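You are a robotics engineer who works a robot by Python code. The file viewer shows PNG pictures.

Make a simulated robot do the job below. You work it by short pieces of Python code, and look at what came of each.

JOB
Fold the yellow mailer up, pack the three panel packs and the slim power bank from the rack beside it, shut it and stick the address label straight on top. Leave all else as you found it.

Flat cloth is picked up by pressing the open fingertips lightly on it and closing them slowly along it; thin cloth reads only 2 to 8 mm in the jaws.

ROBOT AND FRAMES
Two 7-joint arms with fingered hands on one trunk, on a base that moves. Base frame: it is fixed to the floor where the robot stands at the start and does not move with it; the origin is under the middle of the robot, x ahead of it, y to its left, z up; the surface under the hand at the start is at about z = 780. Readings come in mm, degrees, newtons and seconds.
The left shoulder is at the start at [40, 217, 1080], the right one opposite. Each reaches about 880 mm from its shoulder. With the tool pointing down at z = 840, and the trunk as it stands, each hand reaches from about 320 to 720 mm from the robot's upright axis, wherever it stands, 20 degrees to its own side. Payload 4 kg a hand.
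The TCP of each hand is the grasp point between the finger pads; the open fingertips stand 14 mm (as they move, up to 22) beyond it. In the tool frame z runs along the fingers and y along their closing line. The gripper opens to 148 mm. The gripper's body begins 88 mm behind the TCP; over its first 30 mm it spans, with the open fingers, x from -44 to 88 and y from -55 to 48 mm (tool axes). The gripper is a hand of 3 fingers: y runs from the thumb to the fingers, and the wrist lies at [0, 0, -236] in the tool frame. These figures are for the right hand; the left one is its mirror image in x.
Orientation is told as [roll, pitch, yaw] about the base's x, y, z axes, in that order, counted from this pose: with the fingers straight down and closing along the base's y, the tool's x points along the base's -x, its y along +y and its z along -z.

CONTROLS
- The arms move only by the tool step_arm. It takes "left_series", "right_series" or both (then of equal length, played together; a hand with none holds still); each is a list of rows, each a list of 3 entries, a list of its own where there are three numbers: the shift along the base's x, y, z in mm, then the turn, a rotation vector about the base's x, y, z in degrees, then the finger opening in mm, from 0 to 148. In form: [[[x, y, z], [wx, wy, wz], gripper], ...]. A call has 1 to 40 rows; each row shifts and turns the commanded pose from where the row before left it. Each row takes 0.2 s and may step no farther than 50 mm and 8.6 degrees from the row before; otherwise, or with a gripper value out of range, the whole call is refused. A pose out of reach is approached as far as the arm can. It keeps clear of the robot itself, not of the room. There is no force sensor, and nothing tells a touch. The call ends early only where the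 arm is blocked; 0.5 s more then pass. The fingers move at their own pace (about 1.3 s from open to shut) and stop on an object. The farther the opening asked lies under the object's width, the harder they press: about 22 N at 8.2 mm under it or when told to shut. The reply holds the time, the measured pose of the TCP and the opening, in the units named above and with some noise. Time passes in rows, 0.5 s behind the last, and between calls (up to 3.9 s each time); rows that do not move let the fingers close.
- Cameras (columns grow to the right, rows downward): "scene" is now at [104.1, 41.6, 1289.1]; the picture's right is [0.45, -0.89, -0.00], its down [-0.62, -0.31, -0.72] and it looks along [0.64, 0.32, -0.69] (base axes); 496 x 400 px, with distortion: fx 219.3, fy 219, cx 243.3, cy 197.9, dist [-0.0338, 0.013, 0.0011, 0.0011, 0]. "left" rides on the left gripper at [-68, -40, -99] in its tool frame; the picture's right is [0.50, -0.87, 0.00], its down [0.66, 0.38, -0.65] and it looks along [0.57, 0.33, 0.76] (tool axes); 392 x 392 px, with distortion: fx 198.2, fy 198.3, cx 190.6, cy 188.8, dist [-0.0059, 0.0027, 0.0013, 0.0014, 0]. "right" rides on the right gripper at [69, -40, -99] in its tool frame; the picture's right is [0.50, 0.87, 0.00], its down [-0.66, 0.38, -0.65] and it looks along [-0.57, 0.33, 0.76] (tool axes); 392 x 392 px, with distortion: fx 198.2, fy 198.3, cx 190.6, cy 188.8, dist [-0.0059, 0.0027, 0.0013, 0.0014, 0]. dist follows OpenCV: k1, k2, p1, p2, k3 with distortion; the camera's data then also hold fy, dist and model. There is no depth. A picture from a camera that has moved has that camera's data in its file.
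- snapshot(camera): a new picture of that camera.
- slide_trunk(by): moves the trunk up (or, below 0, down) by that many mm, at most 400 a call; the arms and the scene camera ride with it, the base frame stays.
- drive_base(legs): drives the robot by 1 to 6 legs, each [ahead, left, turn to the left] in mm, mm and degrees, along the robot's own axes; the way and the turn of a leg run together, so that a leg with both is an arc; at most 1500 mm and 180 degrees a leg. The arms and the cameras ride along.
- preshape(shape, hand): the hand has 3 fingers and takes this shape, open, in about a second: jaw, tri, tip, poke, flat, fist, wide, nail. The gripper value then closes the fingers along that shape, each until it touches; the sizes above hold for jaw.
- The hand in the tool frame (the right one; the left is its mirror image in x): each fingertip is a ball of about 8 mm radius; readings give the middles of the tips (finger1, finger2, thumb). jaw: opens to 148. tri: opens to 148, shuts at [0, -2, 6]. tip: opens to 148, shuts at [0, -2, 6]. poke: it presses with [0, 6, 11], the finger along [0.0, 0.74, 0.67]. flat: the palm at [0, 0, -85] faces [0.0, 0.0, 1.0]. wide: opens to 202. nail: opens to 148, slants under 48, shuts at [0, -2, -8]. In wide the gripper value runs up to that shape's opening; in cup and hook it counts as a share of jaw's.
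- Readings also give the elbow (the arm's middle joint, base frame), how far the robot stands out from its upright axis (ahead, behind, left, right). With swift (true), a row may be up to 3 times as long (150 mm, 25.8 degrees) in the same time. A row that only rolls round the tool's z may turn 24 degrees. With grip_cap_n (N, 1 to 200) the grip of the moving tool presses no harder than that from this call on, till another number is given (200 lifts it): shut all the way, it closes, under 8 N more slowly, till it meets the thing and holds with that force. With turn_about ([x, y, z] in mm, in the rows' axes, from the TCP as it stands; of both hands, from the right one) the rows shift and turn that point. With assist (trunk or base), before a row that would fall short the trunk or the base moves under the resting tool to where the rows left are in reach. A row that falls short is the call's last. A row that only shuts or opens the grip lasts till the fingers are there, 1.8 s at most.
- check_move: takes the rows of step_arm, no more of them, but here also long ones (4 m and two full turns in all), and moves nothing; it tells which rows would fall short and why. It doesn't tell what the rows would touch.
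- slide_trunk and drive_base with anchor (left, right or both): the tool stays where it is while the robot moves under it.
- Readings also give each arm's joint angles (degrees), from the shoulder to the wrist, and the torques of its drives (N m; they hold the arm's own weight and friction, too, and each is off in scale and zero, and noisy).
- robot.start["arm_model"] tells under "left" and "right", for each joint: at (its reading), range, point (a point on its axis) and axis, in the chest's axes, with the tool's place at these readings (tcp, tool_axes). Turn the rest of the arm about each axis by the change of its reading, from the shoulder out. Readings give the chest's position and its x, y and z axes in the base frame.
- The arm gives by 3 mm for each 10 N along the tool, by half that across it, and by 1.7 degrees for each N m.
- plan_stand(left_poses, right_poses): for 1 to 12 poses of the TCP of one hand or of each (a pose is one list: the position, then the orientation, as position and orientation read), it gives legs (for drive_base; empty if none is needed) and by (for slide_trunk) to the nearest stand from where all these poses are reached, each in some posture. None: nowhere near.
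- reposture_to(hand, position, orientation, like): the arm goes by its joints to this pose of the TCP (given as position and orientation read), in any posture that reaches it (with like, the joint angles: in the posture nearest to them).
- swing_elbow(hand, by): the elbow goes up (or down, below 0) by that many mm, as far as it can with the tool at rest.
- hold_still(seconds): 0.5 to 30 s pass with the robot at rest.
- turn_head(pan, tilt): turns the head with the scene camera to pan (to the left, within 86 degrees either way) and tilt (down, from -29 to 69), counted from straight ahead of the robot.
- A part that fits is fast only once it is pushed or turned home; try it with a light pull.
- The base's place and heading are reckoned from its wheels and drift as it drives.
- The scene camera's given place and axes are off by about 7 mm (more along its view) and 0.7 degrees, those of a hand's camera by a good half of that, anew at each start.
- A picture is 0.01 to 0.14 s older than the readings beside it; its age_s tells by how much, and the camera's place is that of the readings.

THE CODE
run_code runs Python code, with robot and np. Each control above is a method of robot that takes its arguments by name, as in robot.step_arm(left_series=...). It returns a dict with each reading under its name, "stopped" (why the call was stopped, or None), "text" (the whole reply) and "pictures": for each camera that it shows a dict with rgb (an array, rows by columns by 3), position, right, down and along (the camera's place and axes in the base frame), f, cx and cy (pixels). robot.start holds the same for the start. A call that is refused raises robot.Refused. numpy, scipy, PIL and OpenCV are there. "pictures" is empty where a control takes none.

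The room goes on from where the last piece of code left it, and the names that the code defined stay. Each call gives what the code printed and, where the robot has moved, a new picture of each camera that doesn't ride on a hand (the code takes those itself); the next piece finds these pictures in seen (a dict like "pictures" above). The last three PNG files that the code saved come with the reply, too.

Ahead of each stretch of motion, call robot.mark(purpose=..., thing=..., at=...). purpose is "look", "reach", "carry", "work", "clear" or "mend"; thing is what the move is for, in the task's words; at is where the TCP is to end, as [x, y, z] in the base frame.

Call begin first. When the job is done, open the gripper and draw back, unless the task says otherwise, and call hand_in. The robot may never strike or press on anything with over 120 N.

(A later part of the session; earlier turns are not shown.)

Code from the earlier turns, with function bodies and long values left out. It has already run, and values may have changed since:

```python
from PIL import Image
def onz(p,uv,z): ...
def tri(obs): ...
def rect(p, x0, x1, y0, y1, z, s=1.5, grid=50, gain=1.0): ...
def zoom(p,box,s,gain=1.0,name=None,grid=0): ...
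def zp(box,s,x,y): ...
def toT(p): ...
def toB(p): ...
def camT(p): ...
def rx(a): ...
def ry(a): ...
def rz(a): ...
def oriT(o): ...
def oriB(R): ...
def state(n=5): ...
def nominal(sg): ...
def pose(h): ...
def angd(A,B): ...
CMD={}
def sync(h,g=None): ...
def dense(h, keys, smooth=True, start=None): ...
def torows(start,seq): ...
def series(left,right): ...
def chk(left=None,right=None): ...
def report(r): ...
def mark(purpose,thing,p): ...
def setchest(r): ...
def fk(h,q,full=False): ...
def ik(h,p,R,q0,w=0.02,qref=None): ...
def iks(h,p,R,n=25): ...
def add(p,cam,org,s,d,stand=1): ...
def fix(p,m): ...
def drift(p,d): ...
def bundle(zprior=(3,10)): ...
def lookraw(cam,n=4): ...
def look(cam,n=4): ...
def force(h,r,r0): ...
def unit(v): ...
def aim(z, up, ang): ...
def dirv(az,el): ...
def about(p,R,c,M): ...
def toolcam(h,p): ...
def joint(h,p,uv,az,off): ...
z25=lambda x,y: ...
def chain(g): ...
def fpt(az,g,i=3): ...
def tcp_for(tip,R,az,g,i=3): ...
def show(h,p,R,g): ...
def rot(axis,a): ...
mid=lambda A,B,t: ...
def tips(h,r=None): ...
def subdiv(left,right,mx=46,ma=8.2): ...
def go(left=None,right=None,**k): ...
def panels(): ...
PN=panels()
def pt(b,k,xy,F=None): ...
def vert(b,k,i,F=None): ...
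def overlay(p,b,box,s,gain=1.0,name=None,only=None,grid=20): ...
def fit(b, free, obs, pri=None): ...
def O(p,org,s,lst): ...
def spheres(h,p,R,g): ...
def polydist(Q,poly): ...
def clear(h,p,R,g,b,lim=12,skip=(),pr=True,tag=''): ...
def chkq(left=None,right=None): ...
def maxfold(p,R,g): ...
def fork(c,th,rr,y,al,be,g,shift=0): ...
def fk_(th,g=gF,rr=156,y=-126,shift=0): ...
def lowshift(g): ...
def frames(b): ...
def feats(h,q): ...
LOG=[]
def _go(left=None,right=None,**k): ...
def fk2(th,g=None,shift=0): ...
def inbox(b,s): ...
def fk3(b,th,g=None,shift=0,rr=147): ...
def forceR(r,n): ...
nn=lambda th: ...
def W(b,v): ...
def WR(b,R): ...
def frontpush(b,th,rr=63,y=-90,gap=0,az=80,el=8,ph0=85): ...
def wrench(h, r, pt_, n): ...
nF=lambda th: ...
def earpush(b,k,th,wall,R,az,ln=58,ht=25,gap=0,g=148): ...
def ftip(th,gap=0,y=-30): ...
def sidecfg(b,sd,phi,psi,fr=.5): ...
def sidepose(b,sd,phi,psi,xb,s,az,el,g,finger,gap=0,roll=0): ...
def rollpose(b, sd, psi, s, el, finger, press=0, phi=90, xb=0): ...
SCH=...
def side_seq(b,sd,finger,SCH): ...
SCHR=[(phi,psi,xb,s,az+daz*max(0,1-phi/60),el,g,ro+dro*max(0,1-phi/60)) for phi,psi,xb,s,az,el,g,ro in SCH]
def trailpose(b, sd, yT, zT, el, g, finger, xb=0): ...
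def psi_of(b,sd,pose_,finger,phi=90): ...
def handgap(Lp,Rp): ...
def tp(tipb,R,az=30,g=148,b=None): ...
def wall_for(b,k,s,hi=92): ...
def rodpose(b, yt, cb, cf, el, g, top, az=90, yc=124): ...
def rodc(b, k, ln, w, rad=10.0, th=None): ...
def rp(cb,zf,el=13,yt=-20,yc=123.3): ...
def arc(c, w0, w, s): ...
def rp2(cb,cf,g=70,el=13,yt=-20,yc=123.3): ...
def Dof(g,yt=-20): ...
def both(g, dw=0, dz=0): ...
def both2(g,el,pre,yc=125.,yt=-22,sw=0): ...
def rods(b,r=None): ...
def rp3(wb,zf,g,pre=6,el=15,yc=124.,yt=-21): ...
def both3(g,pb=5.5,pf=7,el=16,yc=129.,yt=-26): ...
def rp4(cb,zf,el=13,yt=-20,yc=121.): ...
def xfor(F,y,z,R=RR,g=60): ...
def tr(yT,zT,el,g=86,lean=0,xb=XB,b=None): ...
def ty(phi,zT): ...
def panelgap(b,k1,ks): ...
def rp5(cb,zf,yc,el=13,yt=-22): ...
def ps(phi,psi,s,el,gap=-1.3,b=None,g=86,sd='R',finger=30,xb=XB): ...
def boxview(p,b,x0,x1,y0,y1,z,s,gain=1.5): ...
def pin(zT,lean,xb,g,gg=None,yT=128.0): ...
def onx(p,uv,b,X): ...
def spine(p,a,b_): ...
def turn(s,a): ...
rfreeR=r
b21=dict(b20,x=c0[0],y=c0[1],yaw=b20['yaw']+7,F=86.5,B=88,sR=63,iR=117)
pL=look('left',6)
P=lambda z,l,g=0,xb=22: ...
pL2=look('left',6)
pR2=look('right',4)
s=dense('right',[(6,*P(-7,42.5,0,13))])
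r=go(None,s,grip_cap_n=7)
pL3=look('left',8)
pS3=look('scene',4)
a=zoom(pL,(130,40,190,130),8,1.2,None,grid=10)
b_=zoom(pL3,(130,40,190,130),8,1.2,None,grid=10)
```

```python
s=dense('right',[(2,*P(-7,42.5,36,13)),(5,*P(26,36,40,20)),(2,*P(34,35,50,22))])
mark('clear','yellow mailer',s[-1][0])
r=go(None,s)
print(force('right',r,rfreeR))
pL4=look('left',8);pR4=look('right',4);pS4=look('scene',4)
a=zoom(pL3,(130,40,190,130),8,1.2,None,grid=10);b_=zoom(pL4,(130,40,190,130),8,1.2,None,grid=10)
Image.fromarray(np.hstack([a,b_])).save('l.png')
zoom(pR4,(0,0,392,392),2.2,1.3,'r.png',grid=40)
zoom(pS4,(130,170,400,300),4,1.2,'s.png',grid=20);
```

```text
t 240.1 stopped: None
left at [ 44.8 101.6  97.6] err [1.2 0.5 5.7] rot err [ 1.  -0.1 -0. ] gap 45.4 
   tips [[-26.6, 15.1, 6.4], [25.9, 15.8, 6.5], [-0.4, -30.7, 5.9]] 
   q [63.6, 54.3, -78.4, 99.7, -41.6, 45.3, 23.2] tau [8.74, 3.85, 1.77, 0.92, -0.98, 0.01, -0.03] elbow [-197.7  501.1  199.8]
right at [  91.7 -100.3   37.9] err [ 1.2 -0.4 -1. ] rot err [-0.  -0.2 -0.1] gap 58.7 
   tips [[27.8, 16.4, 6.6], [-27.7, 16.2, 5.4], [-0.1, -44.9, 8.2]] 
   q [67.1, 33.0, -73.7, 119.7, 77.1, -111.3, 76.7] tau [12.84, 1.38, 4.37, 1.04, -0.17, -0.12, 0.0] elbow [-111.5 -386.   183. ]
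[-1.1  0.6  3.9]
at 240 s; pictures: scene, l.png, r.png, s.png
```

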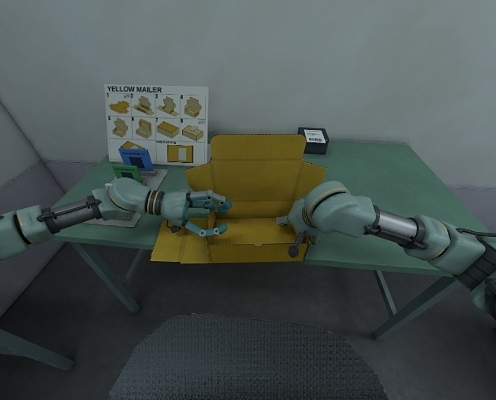

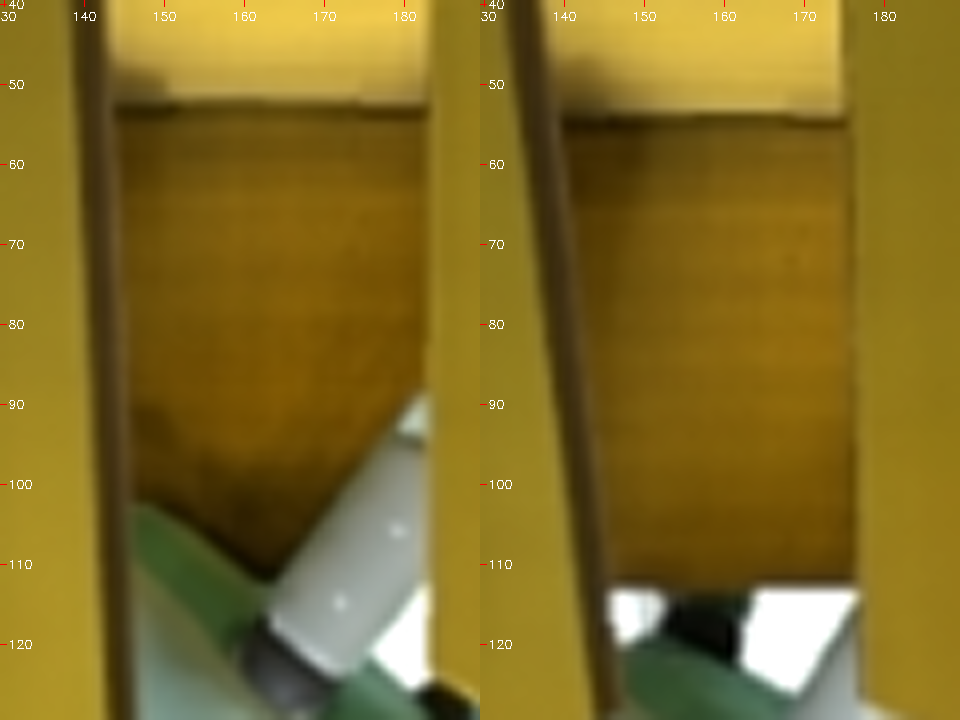

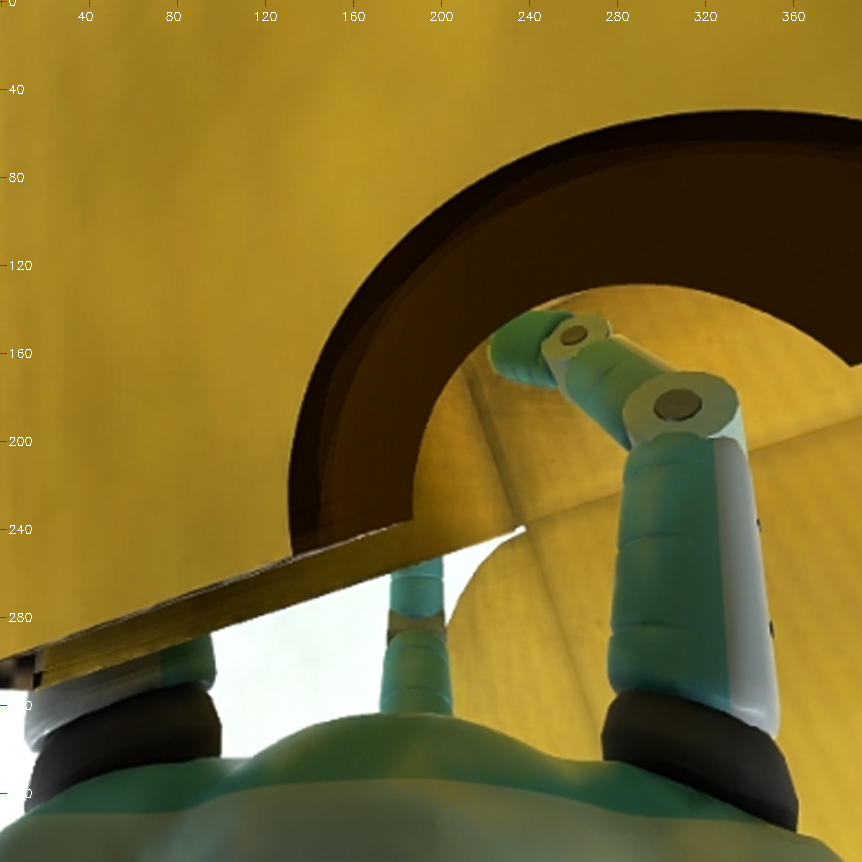

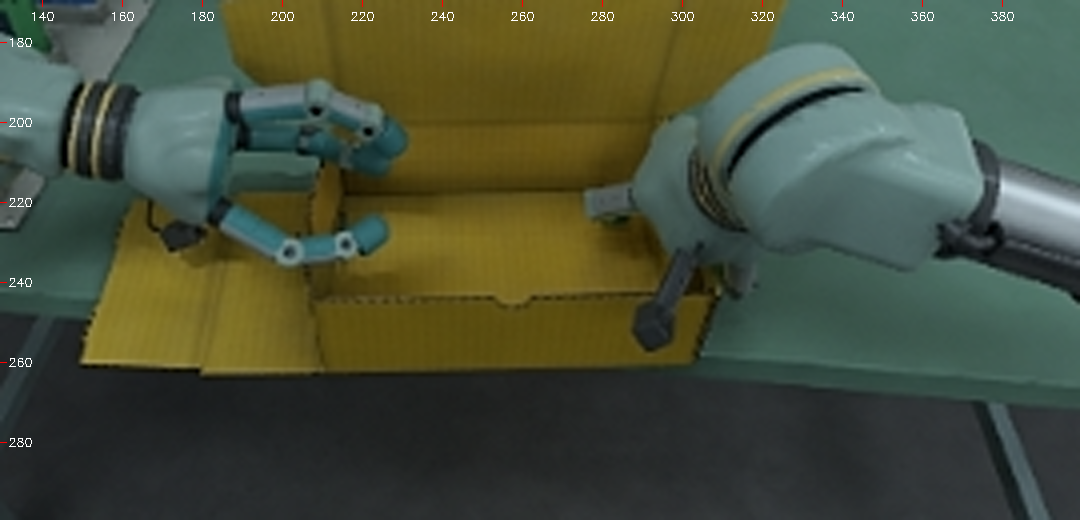

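```python
b22=dict(b21);b22['sR']=90;b22['iR']=90
pS4=look('scene',8)
overlay(pS4,b22,(140,120,340,280),5,1.2,'s.png');
overlay(pR4,b22,(0,0,392,392),2.2,1.2,'r.png');
overlay(pL4,b22,(100,0,260,160),6,1.2,'l.png');
```

```text
at 240 s; pictures: s.png, r.png, l.png
```

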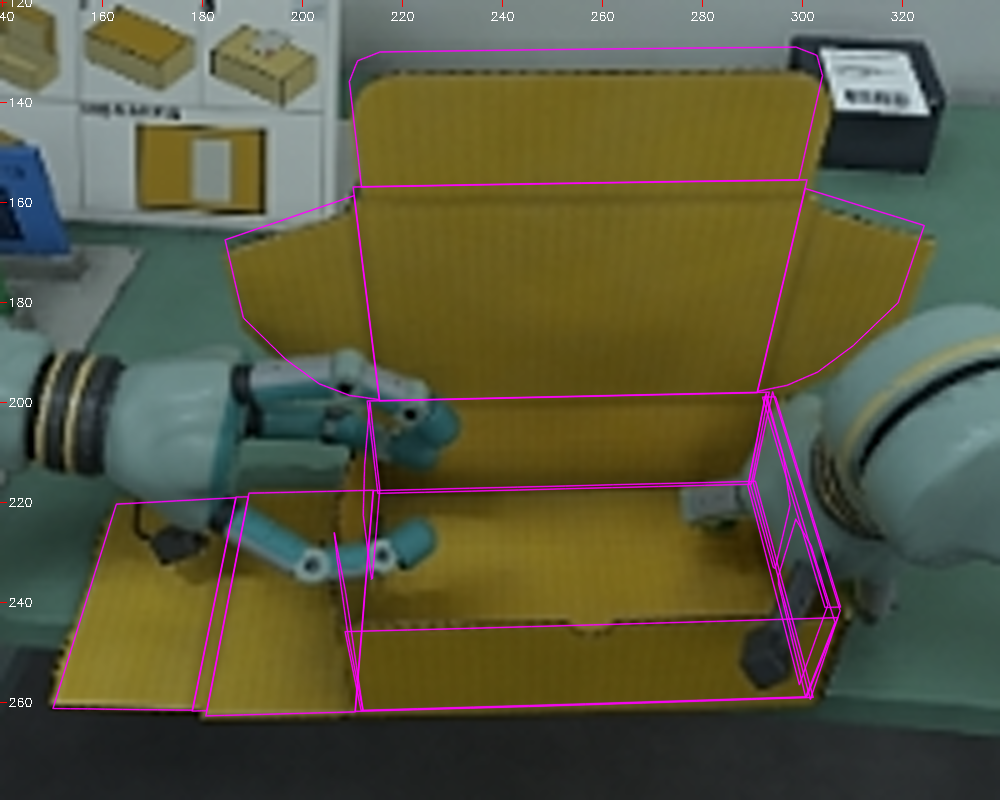

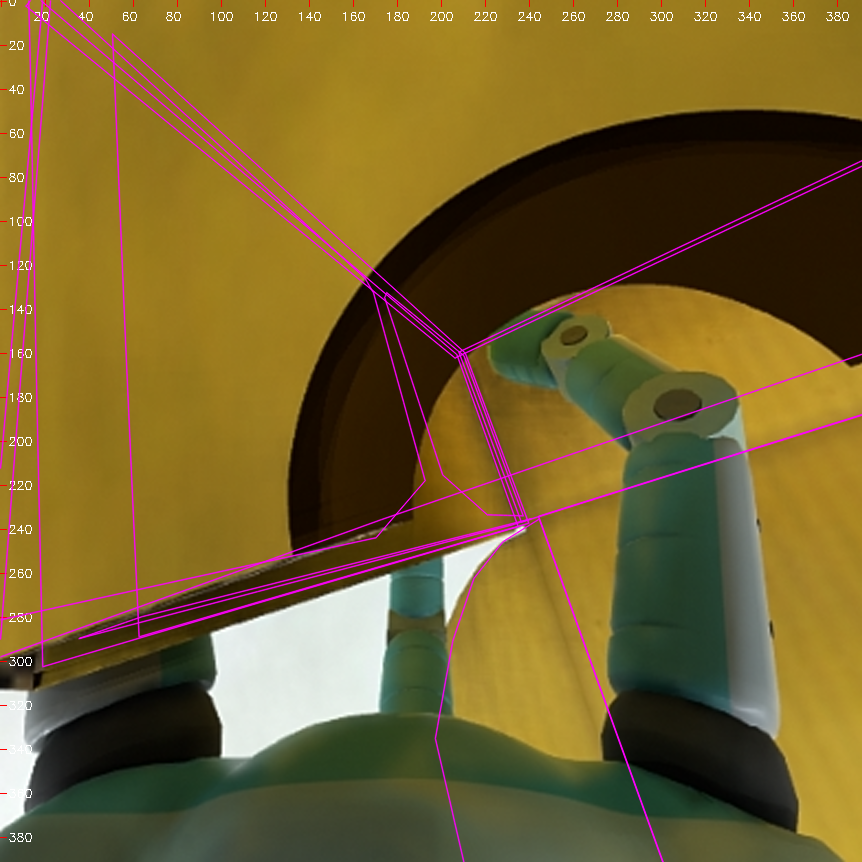

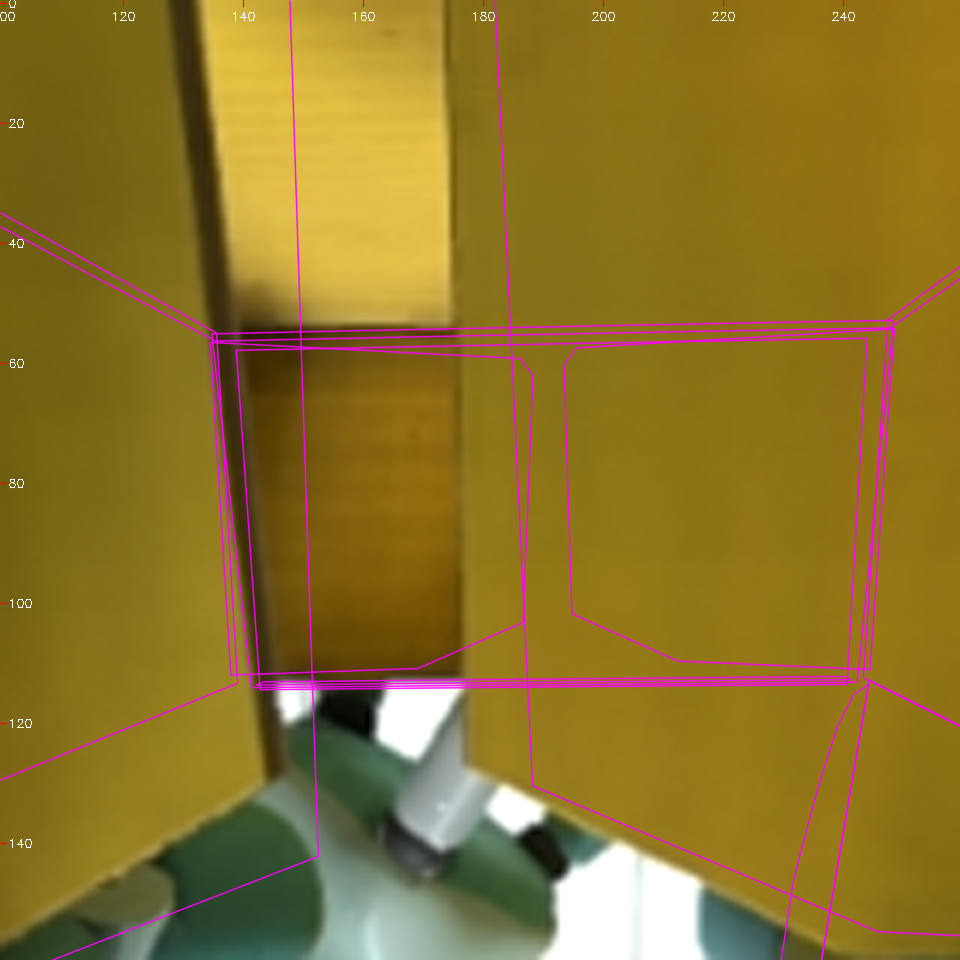

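```python
print(SCH); print(SCHR)
b22.update(B=90,F=88,x=56.5,y=15.5,yaw=7.6,eBL=76)
def hold(b,xb,yb,z,g=50,lean=0):
    R=WR(b,ry(-lean)@aim(np.array([0,0,-1.]),np.array([0,1.,0]),30));return W(b,[xb,yb,z]),R,g
ks=[(3,*P(72,26,50,10)),(3,*hold(b22,-2,-104,116,50,12)),(2,*hold(b22,-2,-72,112,50,6)),(3,*hold(b22,-2,-56,62,50,1)),(2,*hold(b22,-2,-56,24)),(2,*hold(b22,-2,-56,12.5))]
sR=dense('right',ks)
for q in sR: clear('right',*q,b22,lim=8)
print(chkq(None,sR)); print(handgap([CMD['left']],sR))
```

```text
[(0, 0, -58, 55, 28, 12, 148, 24), (6, 0, -58, 55, 29, 16, 148, 22), (14, 0, -58, 55, 31, 23, 148, 19), (23, 0, -58, 55, 35, 30, 148, 15), (32, 0, -58, 55, 41, 37, 148, 10), (41, 0, -57, 55, 48, 44, 148, 5), (50, 0, -53, 55, 55, 51, 148, 0), (59, 0, -42, 55, 62, 57, 148, 0), (68, 0, -30, 55, 69, 62, 148, 0), (76, 0, -19, 55, 76, 66, 148, 0), (83, 0, -9, 55, 83, 69, 148, 0), (88, 0, -2, 55, 88, 71, 148, 0), (91, 6, 0, 55, 90, 71, 148, 0), (91, 20, 0, 55, 90, 71, 148, 0), (91, 38, 0, 55, 90, 71, 140, 0), (91, 56, 0, 54, 90, 70, 126, 0), (91, 74, 0, 53, 90, 69, 108, 0), (91, 90, 0, 52, 90, 68, 94, 0)]
[(0, 0, -58, 55, 43.0, 12, 148, 34.0), (6, 0, -58, 55, 42.5, 16, 148, 31.0), (14, 0, -58, 55, 42.5, 23, 148, 26.666666666666664), (23, 0, -58, 55, 44.25, 30, 148, 21.166666666666668), (32, 0, -58, 55, 48.0, 37, 148, 14.666666666666668), (41, 0, -57, 55, 52.75, 44, 148, 8.166666666666666), (50, 0, -53, 55, 57.5, 51, 148, 1.6666666666666663), (59, 0, -42, 55, 62.25, 57, 148, 0.16666666666666718), (68, 0, -30, 55, 69, 62, 148, 0), (76, 0, -19, 55, 76, 66, 148, 0), (83, 0, -9, 55, 83, 69, 148, 0), (88, 0, -2, 55, 88, 71, 148, 0), (91, 6, 0, 55, 90, 71, 148, 0), (91, 20, 0, 55, 90, 71, 148, 0), (91, 38, 0, 55, 90, 71, 140, 0), (91, 56, 0, 54, 90, 70, 126, 0), (91, 74, 0, 53, 90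, 69, 108, 0), (91, 90, 0, 52, 90, 68, 94, 0)]
 right [  87. -101.   52.] {'oR': 'f150_tip 7'}
 right [  83. -101.   65.] {'oR': 'f150_tip 7', 'sR': 'f150_tip 8'}
 right [  79. -101.   77.] {'oR': 'f-90_tip 7'}
 right [  75. -100.   93.] {'oR': 'f-90_tip 5', 'sR': 'f-90_tip 5'}
 right [ 72. -95. 109.] {}
 right [ 68. -88. 116.] {}
 right [ 66. -72. 115.] {}
 right [ 64. -56. 112.] {}
 right [ 63. -48. 101.] {}
 right [ 62. -43.  82.] {}
 right [ 62. -40.  62.] {'tuck': 'wrist 1'}
 right [ 62. -40.  41.] {'tuck': 'wrist -0'}
 right [ 62. -40.  24.] {'base': 'f30_tip 6', 'tuck': 'wrist -1'}
 right [ 62. -40.  16.] {'base': 'f30_tip -1', 'tuck': 'wrist 0', 'table': 'f30_tip 1'}
 right [ 62. -40.  12.] {'base': 'f30_tip -5', 'tuck': 'wrist 1', 'table': 'f30_tip -3'}
every row is in reach
54
at 240 s; pictures: scene
```

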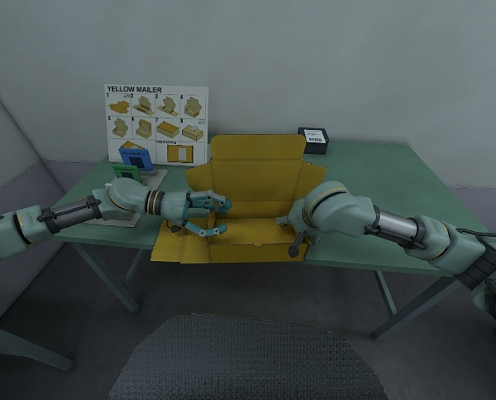

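```python
ks=[(3,*P(72,26,50,10)),(3,*hold(b22,-6,-106,116,46,14)),(2,*hold(b22,-8,-72,112,38,9)),(3,*hold(b22,-8,-56,62,36,5)),(2,*hold(b22,-8,-56,25,36,3)),(2,*hold(b22,-8,-56,12.5,36,2))]
sR=dense('right',ks)
for q in sR[4:]: clear('right',*q,b22,lim=8)
print(chkq(None,sR))
mark('reach','yellow mailer',sR[-1][0])
r=go(None,sR,grip_cap_n=30)
print(force('right',r,rfreeR))
pS=look('scene',6);overlay(pS,b22,(140,120,340,280),5,1.2,'s.png');
pR=look('right',4);zoom(pR,(0,0,392,392),2.2,1.3,'r.png',grid=40);
```

```text
right [ 69. -96. 109.] {}
 right [ 65. -90. 116.] {}
 right [ 61. -74. 115.] {}
 right [ 58. -57. 112.] {}
 right [ 57. -49. 101.] {}
 right [ 56. -43.  82.] {}
 right [ 56. -41.  62.] {}
 right [ 56. -41.  41.] {}
 right [ 56. -41.  25.] {'base': 'f-90_tip 6'}
 right [ 56. -41.  16.] {'base': 'f-90_tip -2', 'table': 'f-90_tip 0'}
 right [ 56. -41.  12.] {'base': 'f-90_tip -6', 'table': 'f-90_tip -3'}
every row is in reach
t 244.1 stopped: None
left at [ 43.4 101.6  96.8] err [-0.2  0.5  4.9] rot err [ 0.8 -0.6  0. ] gap 45.4 
   tips [[-26.2, 14.5, 6.1], [25.9, 15.8, 6.5], [-0.3, -31.7, 7.8]] 
   q [63.4, 54.2, -78.2, 99.7, -41.6, 45.1, 22.8] tau [9.71, 3.71, 1.61, 0.62, -0.84, 0.12, 0.18] elbow [-198.7  500.9  200.2]
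right at [ 56.7 -41.4  17. ] err [ 0.7 -0.3  4.5] rot err [-0.2 -0.   0.1] gap 36.6 
   tips [[22.1, 12.6, 6.1], [-22.1, 13.9, 5.6], [-0.7, -25.2, 4.8]] 
   q [77.4, 18.5, -79.6, 93.3, 116.3, -118.3, 75.3] tau [10.91, -0.74, 2.15, -0.4, -0.09, 0.22, -0.03] elbow [ -61.7 -299.9  229.5]
[-0.3 -1.4 11.5]
at 244 s; pictures: scene, s.png, r.png
```

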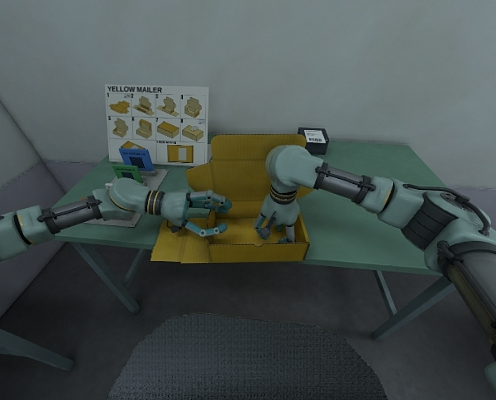

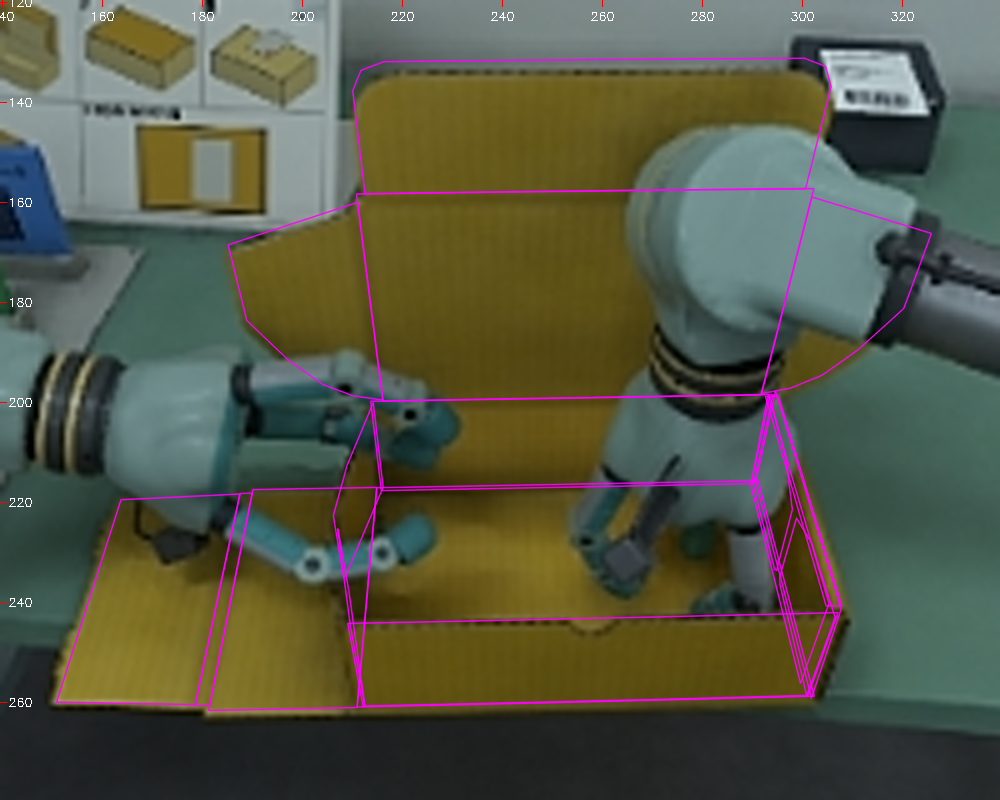

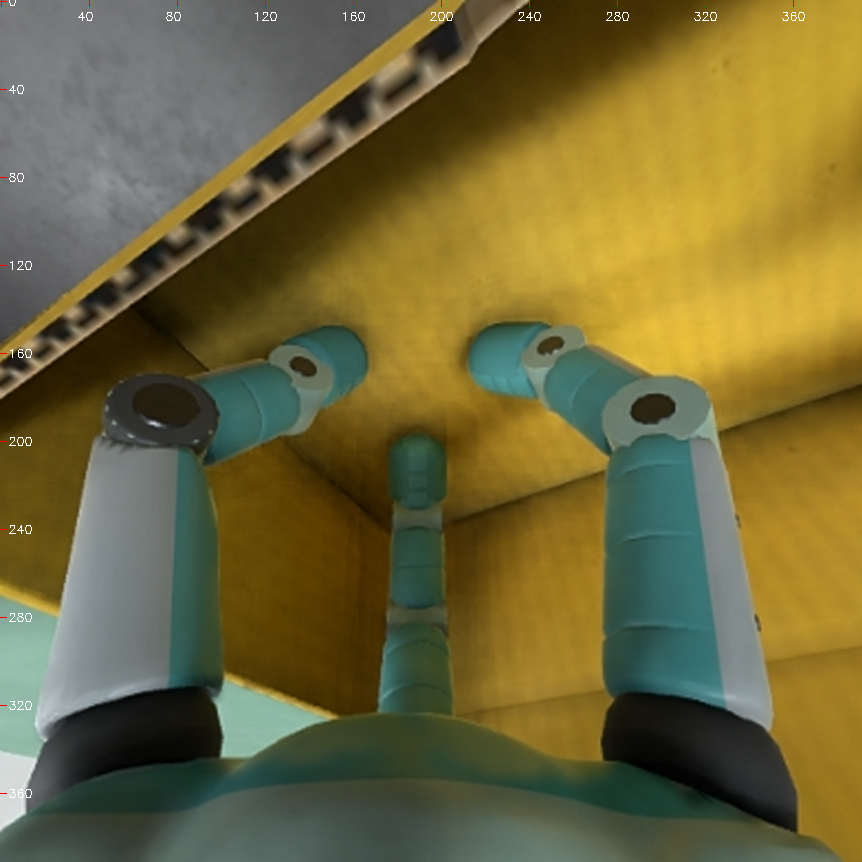

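```python
pL=look('left',4);overlay(pL,b22,(0,0,392,392),2.4,1.2,'l.png',only=['eFL','eBL','base','iR'],grid=40);
zoom(pS,(150,180,270,275),8,1.5,'s.png',grid=10);
```

```text
at 244 s; pictures: l.png, s.png
```

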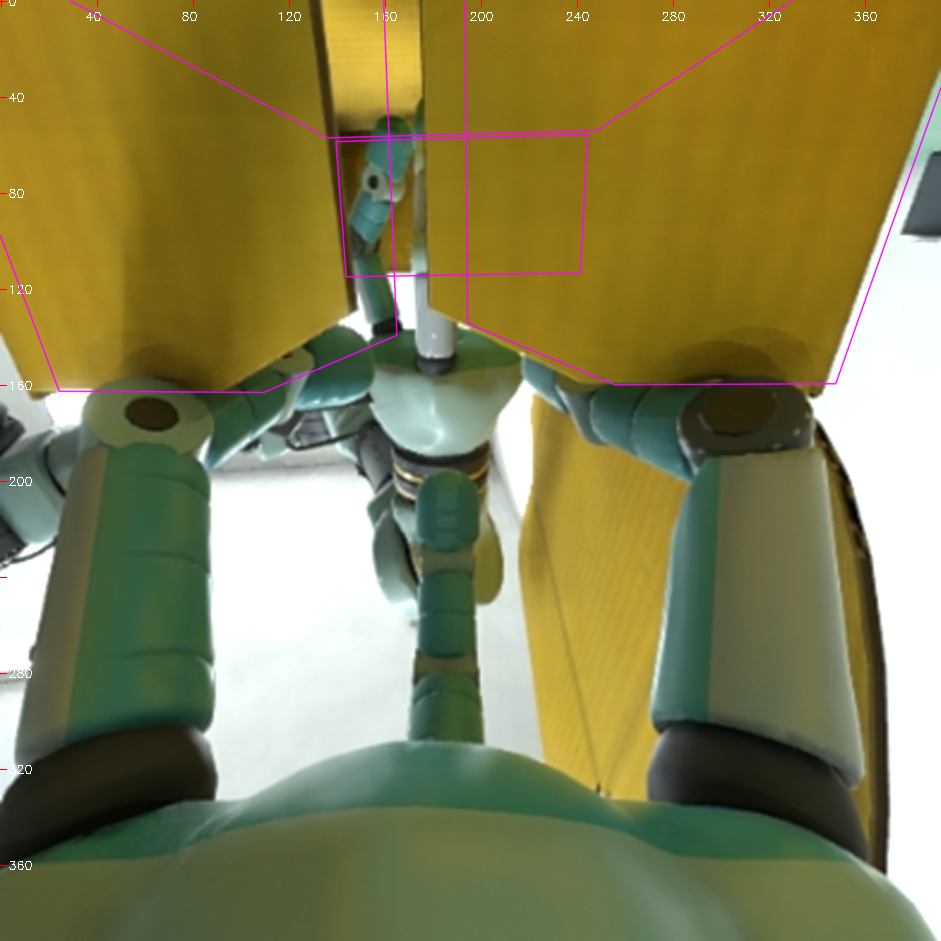

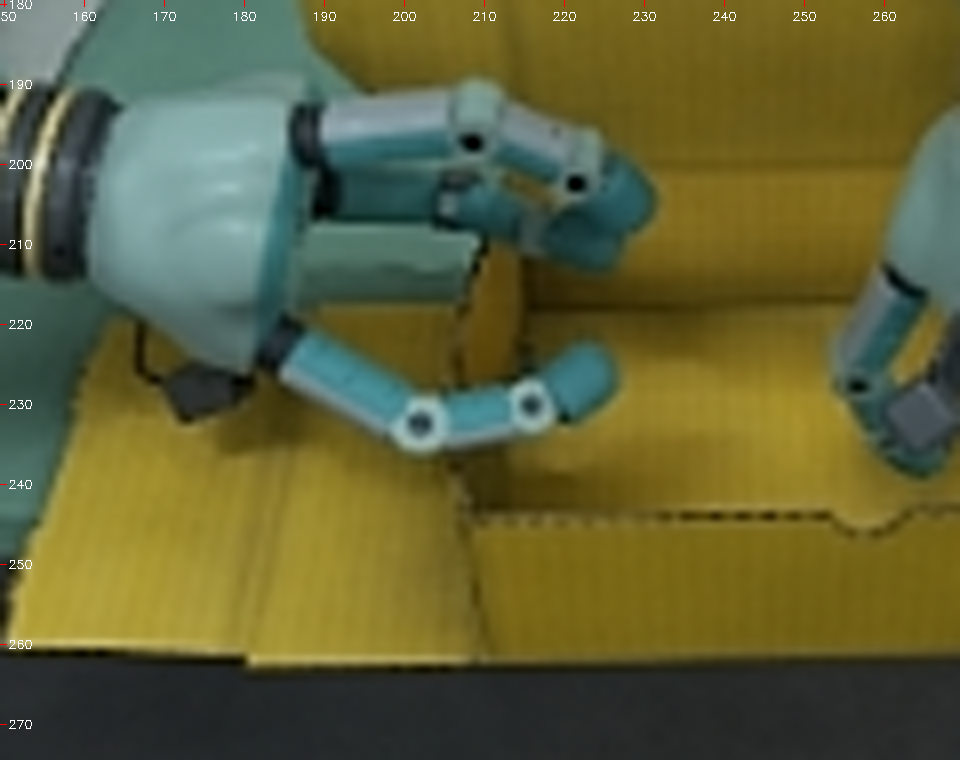

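```python
p,R,g=CMD['left'];ey=rz(b22['yaw'])@np.array([0,1.,0]);ex=rz(b22['yaw'])@np.array([1.,0,0])
sL=dense('left',[(2,p+[0,0,16]+2*ey,R,g),(4,p+[0,0,26]+66*ey-30*ex,rz(10)@R,60)])
for q in sL: clear('left',*q,b22,lim=8)
print(chkq(sL,None))
mark('clear','yellow mailer',sL[-1][0])
r=go(sL,None)
pS=look('scene',6);overlay(pS,b22,(140,120,340,280),5,1.2,'s.png');
pL=look('left',4);overlay(pL,b22,(0,0,392,392),2.4,1.2,'l.png',only=['eFL','eBL','base','iR','B','F','wL'],grid=40);
```

```text
left [ 44. 102. 101.] {'eFL': 'f150_mid -1', 'eBL': 'f-90_mid 1'}
 left [ 43. 103. 108.] {'eFL': 'f150_mid 6', 'eBL': 'f-90_mid 7'}
 left [ 40. 109. 112.] {}
 left [ 32. 122. 115.] {}
 left [ 20. 140. 117.] {}
 left [  5. 163. 118.] {}
every row is in reach
t 245.9 stopped: None
left at [  4.5 158.8 120.7] err [-0.7 -3.7  2.7] rot err [ 0.1 -0.1  0.3] gap 59.8 
   tips [[-33.6, 18.9, 6.1], [33.1, 18.5, 6.1], [0.4, -37.1, 6.7]] 
   q [58.3, 69.2, -74.7, 115.1, -36.4, 32.4, 27.7] tau [11.39, 6.78, 8.25, 1.49, 0.22, 0.07, 0.04] elbow [-273.9  556.2  223.7]
right at [ 56.9 -41.8  18.5] err [ 0.9 -0.7  6. ] rot err [-0.2  0.3  0. ] gap 35.8 
   tips [[23.6, 12.8, 6.1], [-22.1, 13.9, 5.6], [0.7, -25.3, 5.6]] 
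   q [77.6, 18.4, -79.7, 93.1, 116.7, -118.5, 75.3] tau [10.52, -0.3, 2.1, -0.24, -0.37, 0.13, 0.12] elbow [ -58.1 -299.8  230.7]
at 246 s; pictures: scene, s.png, l.png
```

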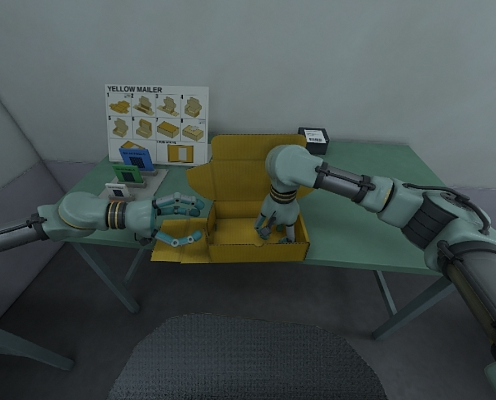

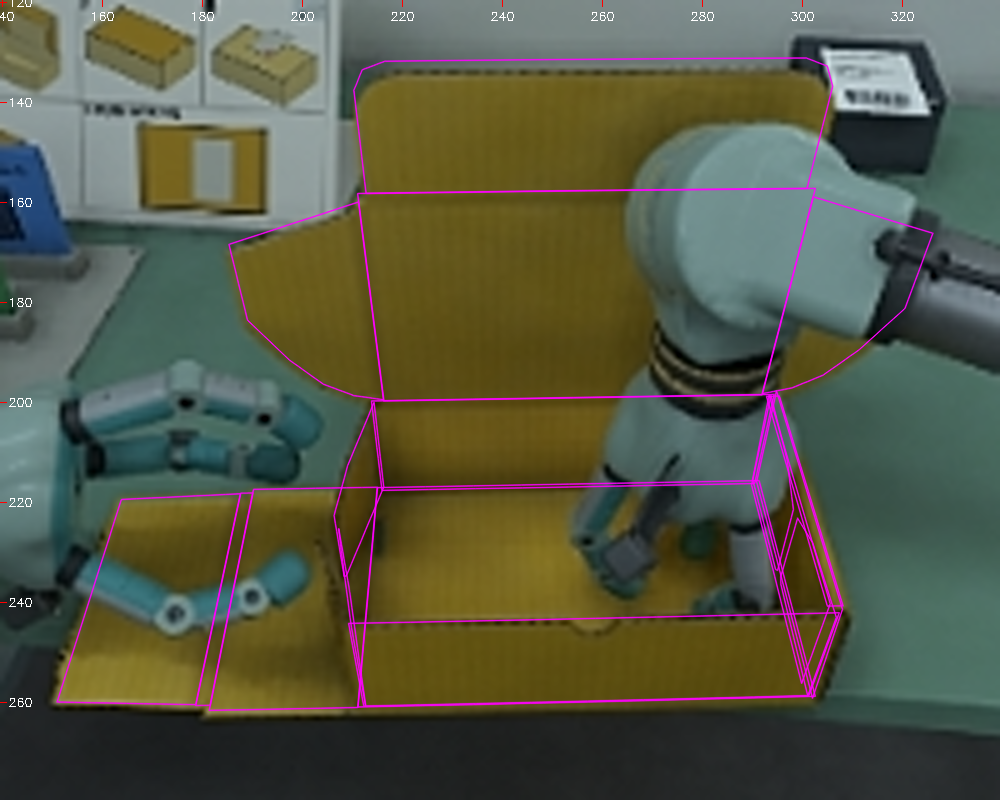

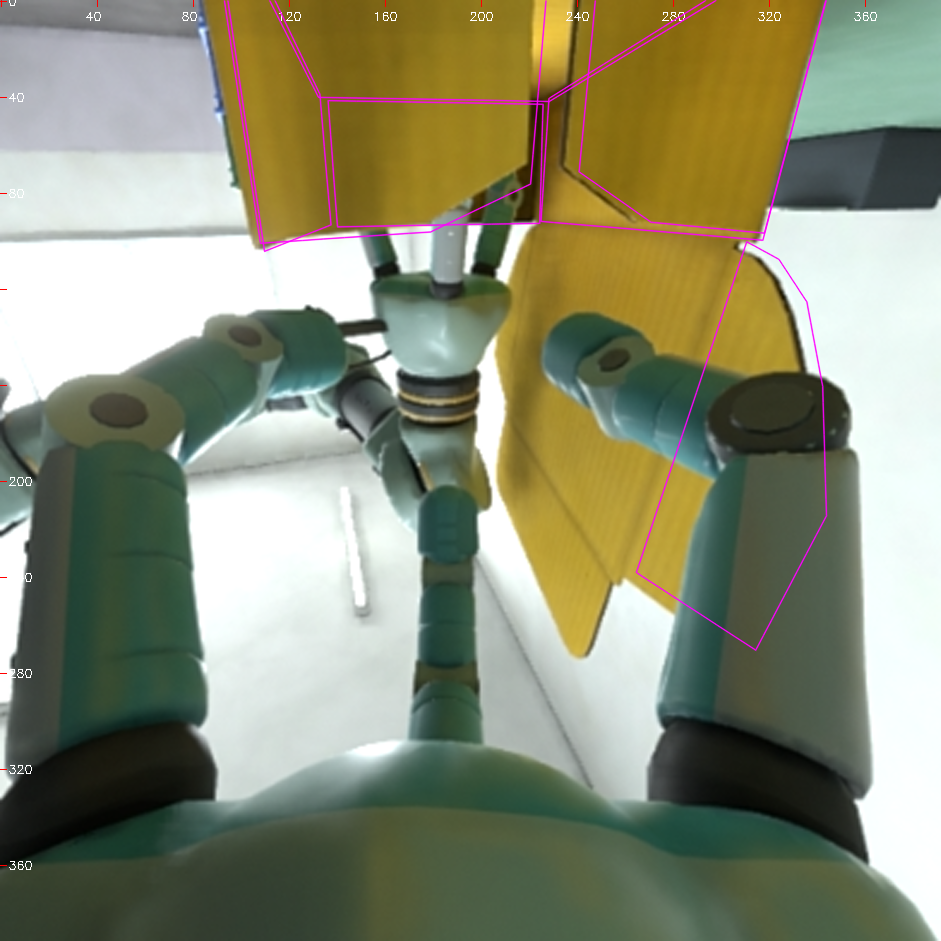

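```python
obs=O(pL,(0,0),2.4,[('B',(151.7,115.5,-2.5),(767,238)),('F',(-151.7,115.5,-2.5),(256,247)),('lid',(299.7,108.5,0),(622,580)),('eFL',3,(528,163)),('eBL',3,(563,165)),('tuck',(365.7,100,0),(580,656))])
obs+=O(pS,(140,120),5,[('iL',(-70.5,274.3,0),(52,704)),('oL',(-77,194.5,0),(203,714)),('oR',(-77,-194.5,-2.5),(851,620)),('base',(-79.2,-120.8,-2.5),(819,701)),('lid',(299.7,108.5,0),(358,196)),('wL',5,(230,247)),('eFL',3,(320,540))])
b23=fit(b22,['x','y','yaw','F','B','lid','tuck','eFL','eBL','wL'],obs)
overlay(pL,b23,(0,0,392,392),2.4,1.2,'l.png',only=['eFL','eBL','base','lid','tuck','B','F','wL'],grid=40);overlay(pS,b23,(140,120,340,280),5,1.2,'s.png');
for B_,l_ in ((b23['B'],b23['lid']),(88,3),(86,2),(85,0)):
    c=dict(b23);c['B']=B_;c['lid']=l_
    print(B_,l_,[panelgap(sidecfg(c,'L',ph,ps_),'iL',['wL','lid']) for ph,ps_ in ((55,25),(65,29),(75,32),(85,35),(90,45),(90,70))])
p0,R0,g0=CMD['right'];piv=p0+R0@fpt(-90,36);piv2=p0+R0@fpt(150,36);print(piv,piv2)
```

```text
{'x': 53.1, 'y': 14.6, 'yaw': 7.5, 'F': 90.8, 'B': 90.8, 'lid': 5.4, 'tuck': 2.6, 'eFL': 70.0, 'eBL': 75.8, 'wL': -1.9} rms 1.29
90.79650289897587 5.449269363395414 [{'wL': -1.0}, {'wL': -2.9}, {'wL': -4.0}, {'wL': -1.6, 'lid': -3.8}, {'wL': -0.4, 'lid': -2.5}, {'wL': 0.2, 'lid': 0.2}]
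88 3 [{'wL': 8.6}, {'wL': 6.4}, {'wL': 5.5}, {'wL': 4.9, 'lid': 5.1}, {'wL': 4.6, 'lid': 4.6}, {'wL': 4.6, 'lid': 4.6}]
86 2 [{'wL': 14.5}, {'wL': 10.2}, {'wL': 8.5}, {'wL': 7.9, 'lid': 9.2}, {'wL': 7.6, 'lid': 7.8}, {'wL': 7.6, 'lid': 7.6}]
85 0 [{'wL': 19.1}, {'wL': 12.7}, {'wL': 10.6}, {'wL': 9.6, 'lid': 12.0}, {'wL': 9.3, 'lid': 9.7}, {'wL': 9.2, 'lid': 9.2}]
[ 35.6 -56.9   5.7] [ 80.2 -50.9   7.3]
at 246 s; pictures: l.png, s.png
```

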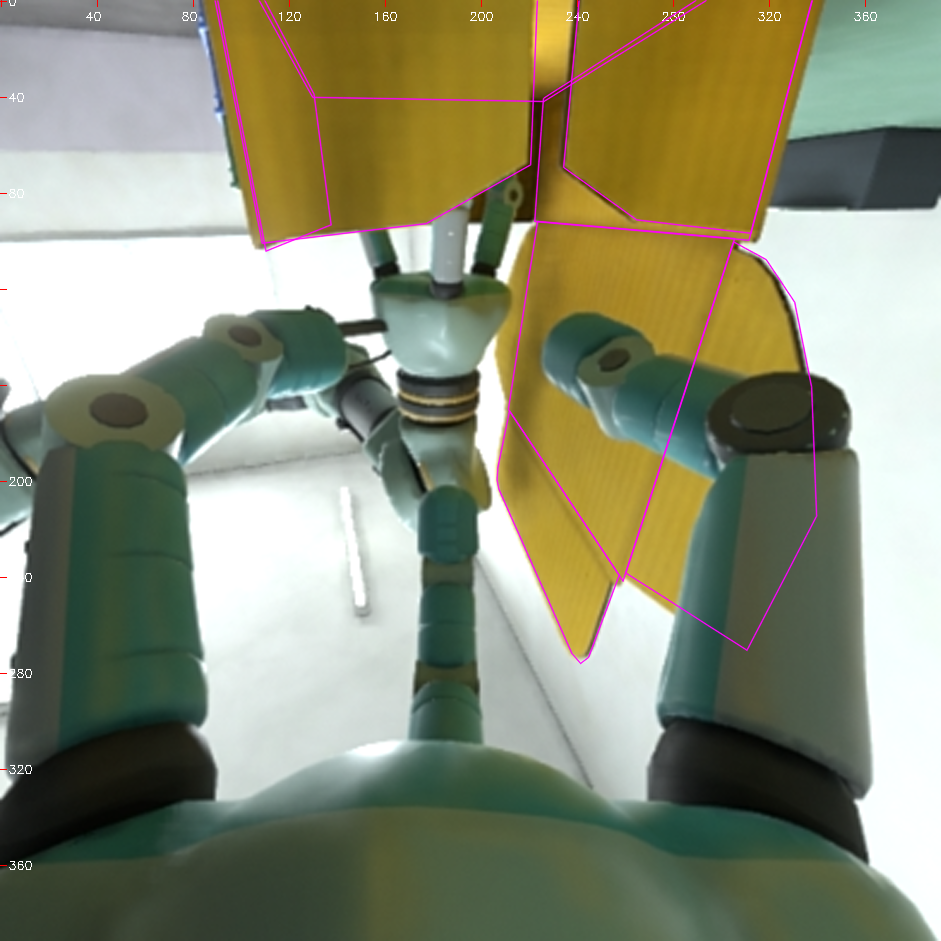

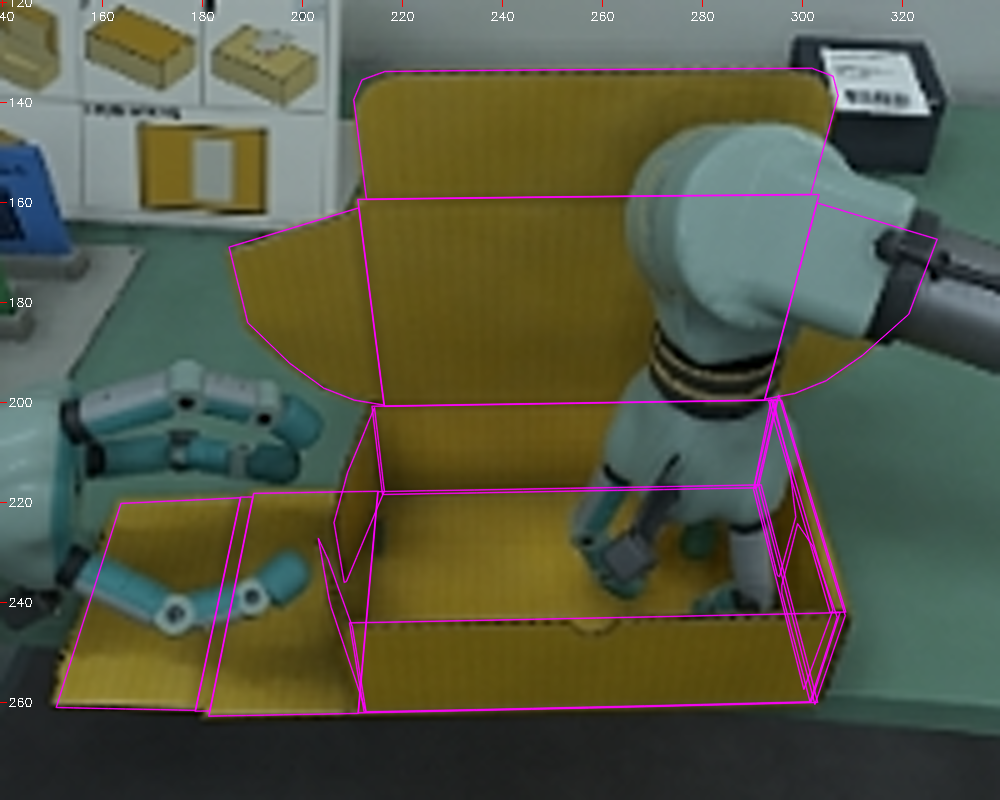

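```python
b23.update(F=90.3,B=90.5)
def earp(b,yb,zt,el,g,xb=0): return trailpose(b,'L',yb,zt,el,g,30,xb)
def earang(b,k,q,start):
    C,rad,nm=spheres('left',*q)
    for th in np.arange(182,start-1,-1.):
        c=dict(b);c[k]=th;Rk,t=frames(c)[k];d=polydist((C-t)@Rk,PN[k][3])-rad
        if d.min()<0: return th,nm[d.argmin()]
    return None
ks=[(4,*earp(b23,156,56,30,50)),(2,*earp(b23,112,52,29,52)),(2,*earp(b23,80,52,26,66)),(2,*earp(b23,62,52,23,96)),(2,*earp(b23,57,52,22,120)),(1,*earp(b23,57,52,22,120))]
sL=dense('left',ks)
for q in sL: print(clear('left',*q,b23,lim=8,skip=('eFL','eBL'),pr=False),np.round(q[0]),round(q[2]),earang(b23,'eFL',q,70),earang(b23,'eBL',q,70),handgap([q],[CMD['right']]))
print(chkq(sL,None))
```

```text
{} [ 14. 165. 102.] 58 None None 134
{} [ 22. 166.  88.] 55 None None 131
{} [ 28. 166.  79.] 52 None None 125
{} [ 33. 166.  73.] 50 None None 120
{} [ 36. 149.  71.] 51 (np.float64(75.0), 'f150_tip') (np.float64(74.0), 'f-90_tip') 103
{} [ 39. 123.  70.] 52 (np.float64(106.0), 'f150_tip') (np.float64(106.0), 'f-90_tip') 78
{} [ 41. 105.  71.] 59 (np.float64(127.0), 'f150_tip') (np.float64(127.0), 'f-90_tip') 62
{} [43. 90. 73.] 66 (np.float64(141.0), 'f150_tip') (np.float64(141.0), 'f-90_tip') 49
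{} [45. 79. 76.] 81 (np.float64(153.0), 'f150_tip') (np.float64(153.0), 'f-90_tip') 37
{'B': 'f-90_prox 8'} [46. 71. 80.] 96 (np.float64(162.0), 'f150_tip') (np.float64(162.0), 'f-90_mid') 29
{'F': 'f150_prox 8', 'B': 'f-90_prox 7', 'lid': 'f-90_prox 8'} [46. 66. 84.] 108 (np.float64(168.0), 'f150_mid') (np.float64(168.0), 'f-90_mid') 23
{'F': 'f150_mid 5', 'B': 'f-90_mid 5', 'lid': 'f-90_prox 7', 'wL': 'f-90_prox 8'} [47. 64. 86.] 120 (np.float64(172.0), 'f150_tip') (np.float64(173.0), 'f-90_mid') 20
{'F': 'f150_mid 5', 'B': 'f-90_mid 5', 'lid': 'f-90_prox 7', 'wL': 'f-90_prox 8'} [47. 64. 86.] 120 (np.float64(172.0), 'f150_tip') (np.float64(173.0), 'f-90_mid') 20
every row is in reach
at 246 s; pictures: scene
```

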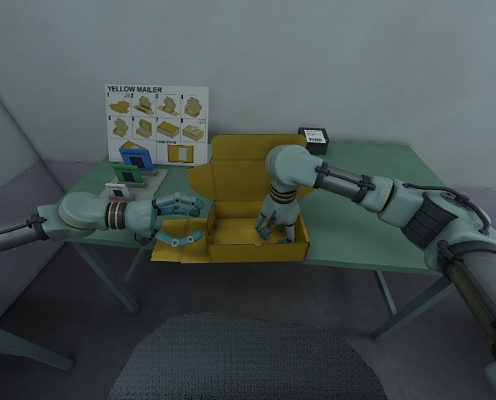

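```python
ks=[(4,*earp(b23,156,56,30,50)),(2,*earp(b23,112,52,29,52)),(2,*earp(b23,80,52,26,64)),(2,*earp(b23,62,52,23,92)),(2,*earp(b23,57,52,22,122)),(3,*earp(b23,57,52,22,122)),(3,*earp(b23,96,52,24,112)),(3,*earp(b23,142,55,26,98)),(2,*earp(b23,176,62,26,98,-10))]
sL=dense('left',ks)
print(chkq(sL,None))
mark('work','yellow mailer',sL[12][0])
r=go(sL,None,grip_cap_n=30)
pS=look('scene',6);overlay(pS,b23,(140,120,340,280),5,1.2,'s.png');
pL=look('left',4);overlay(pL,b23,(0,0,392,392),2.4,1.2,'l.png',only=['eFL','eBL','base','B','F','wL'],grid=40);
```

```text
every row is in reach
t 251.1 stopped: None
left at [ 19.7 180.4  91.3] err [-1.3 -0.2  1.1] rot err [-0.  -0.6  0.1] gap 97.5 
   tips [[-49.5, 28.4, 5.5], [49.0, 28.6, 6.7], [0.4, -57.0, 5.7]] 
   q [69.3, 64.9, -81.6, 104.3, -53.9, 51.7, 31.8] tau [13.45, 4.69, 8.51, 0.72, 0.31, 0.02, 0.04] elbow [-238.9  538.8  240.1]
right at [ 57.5 -41.7  18.5] err [ 1.5 -0.6  6. ] rot err [-0.3  0.2  0. ] gap 36.1 
   tips [[23.6, 12.8, 6.1], [-22.1, 13.9, 5.6], [0.3, -26.7, 6.2]] 
   q [77.6, 18.4, -79.8, 93.1, 116.7, -118.5, 75.3] tau [10.25, -0.14, 1.92, 0.25, 0.09, 0.35, 0.03] elbow [ -58.1 -299.8  230.7]
at 251 s; pictures: scene, s.png, l.png
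```

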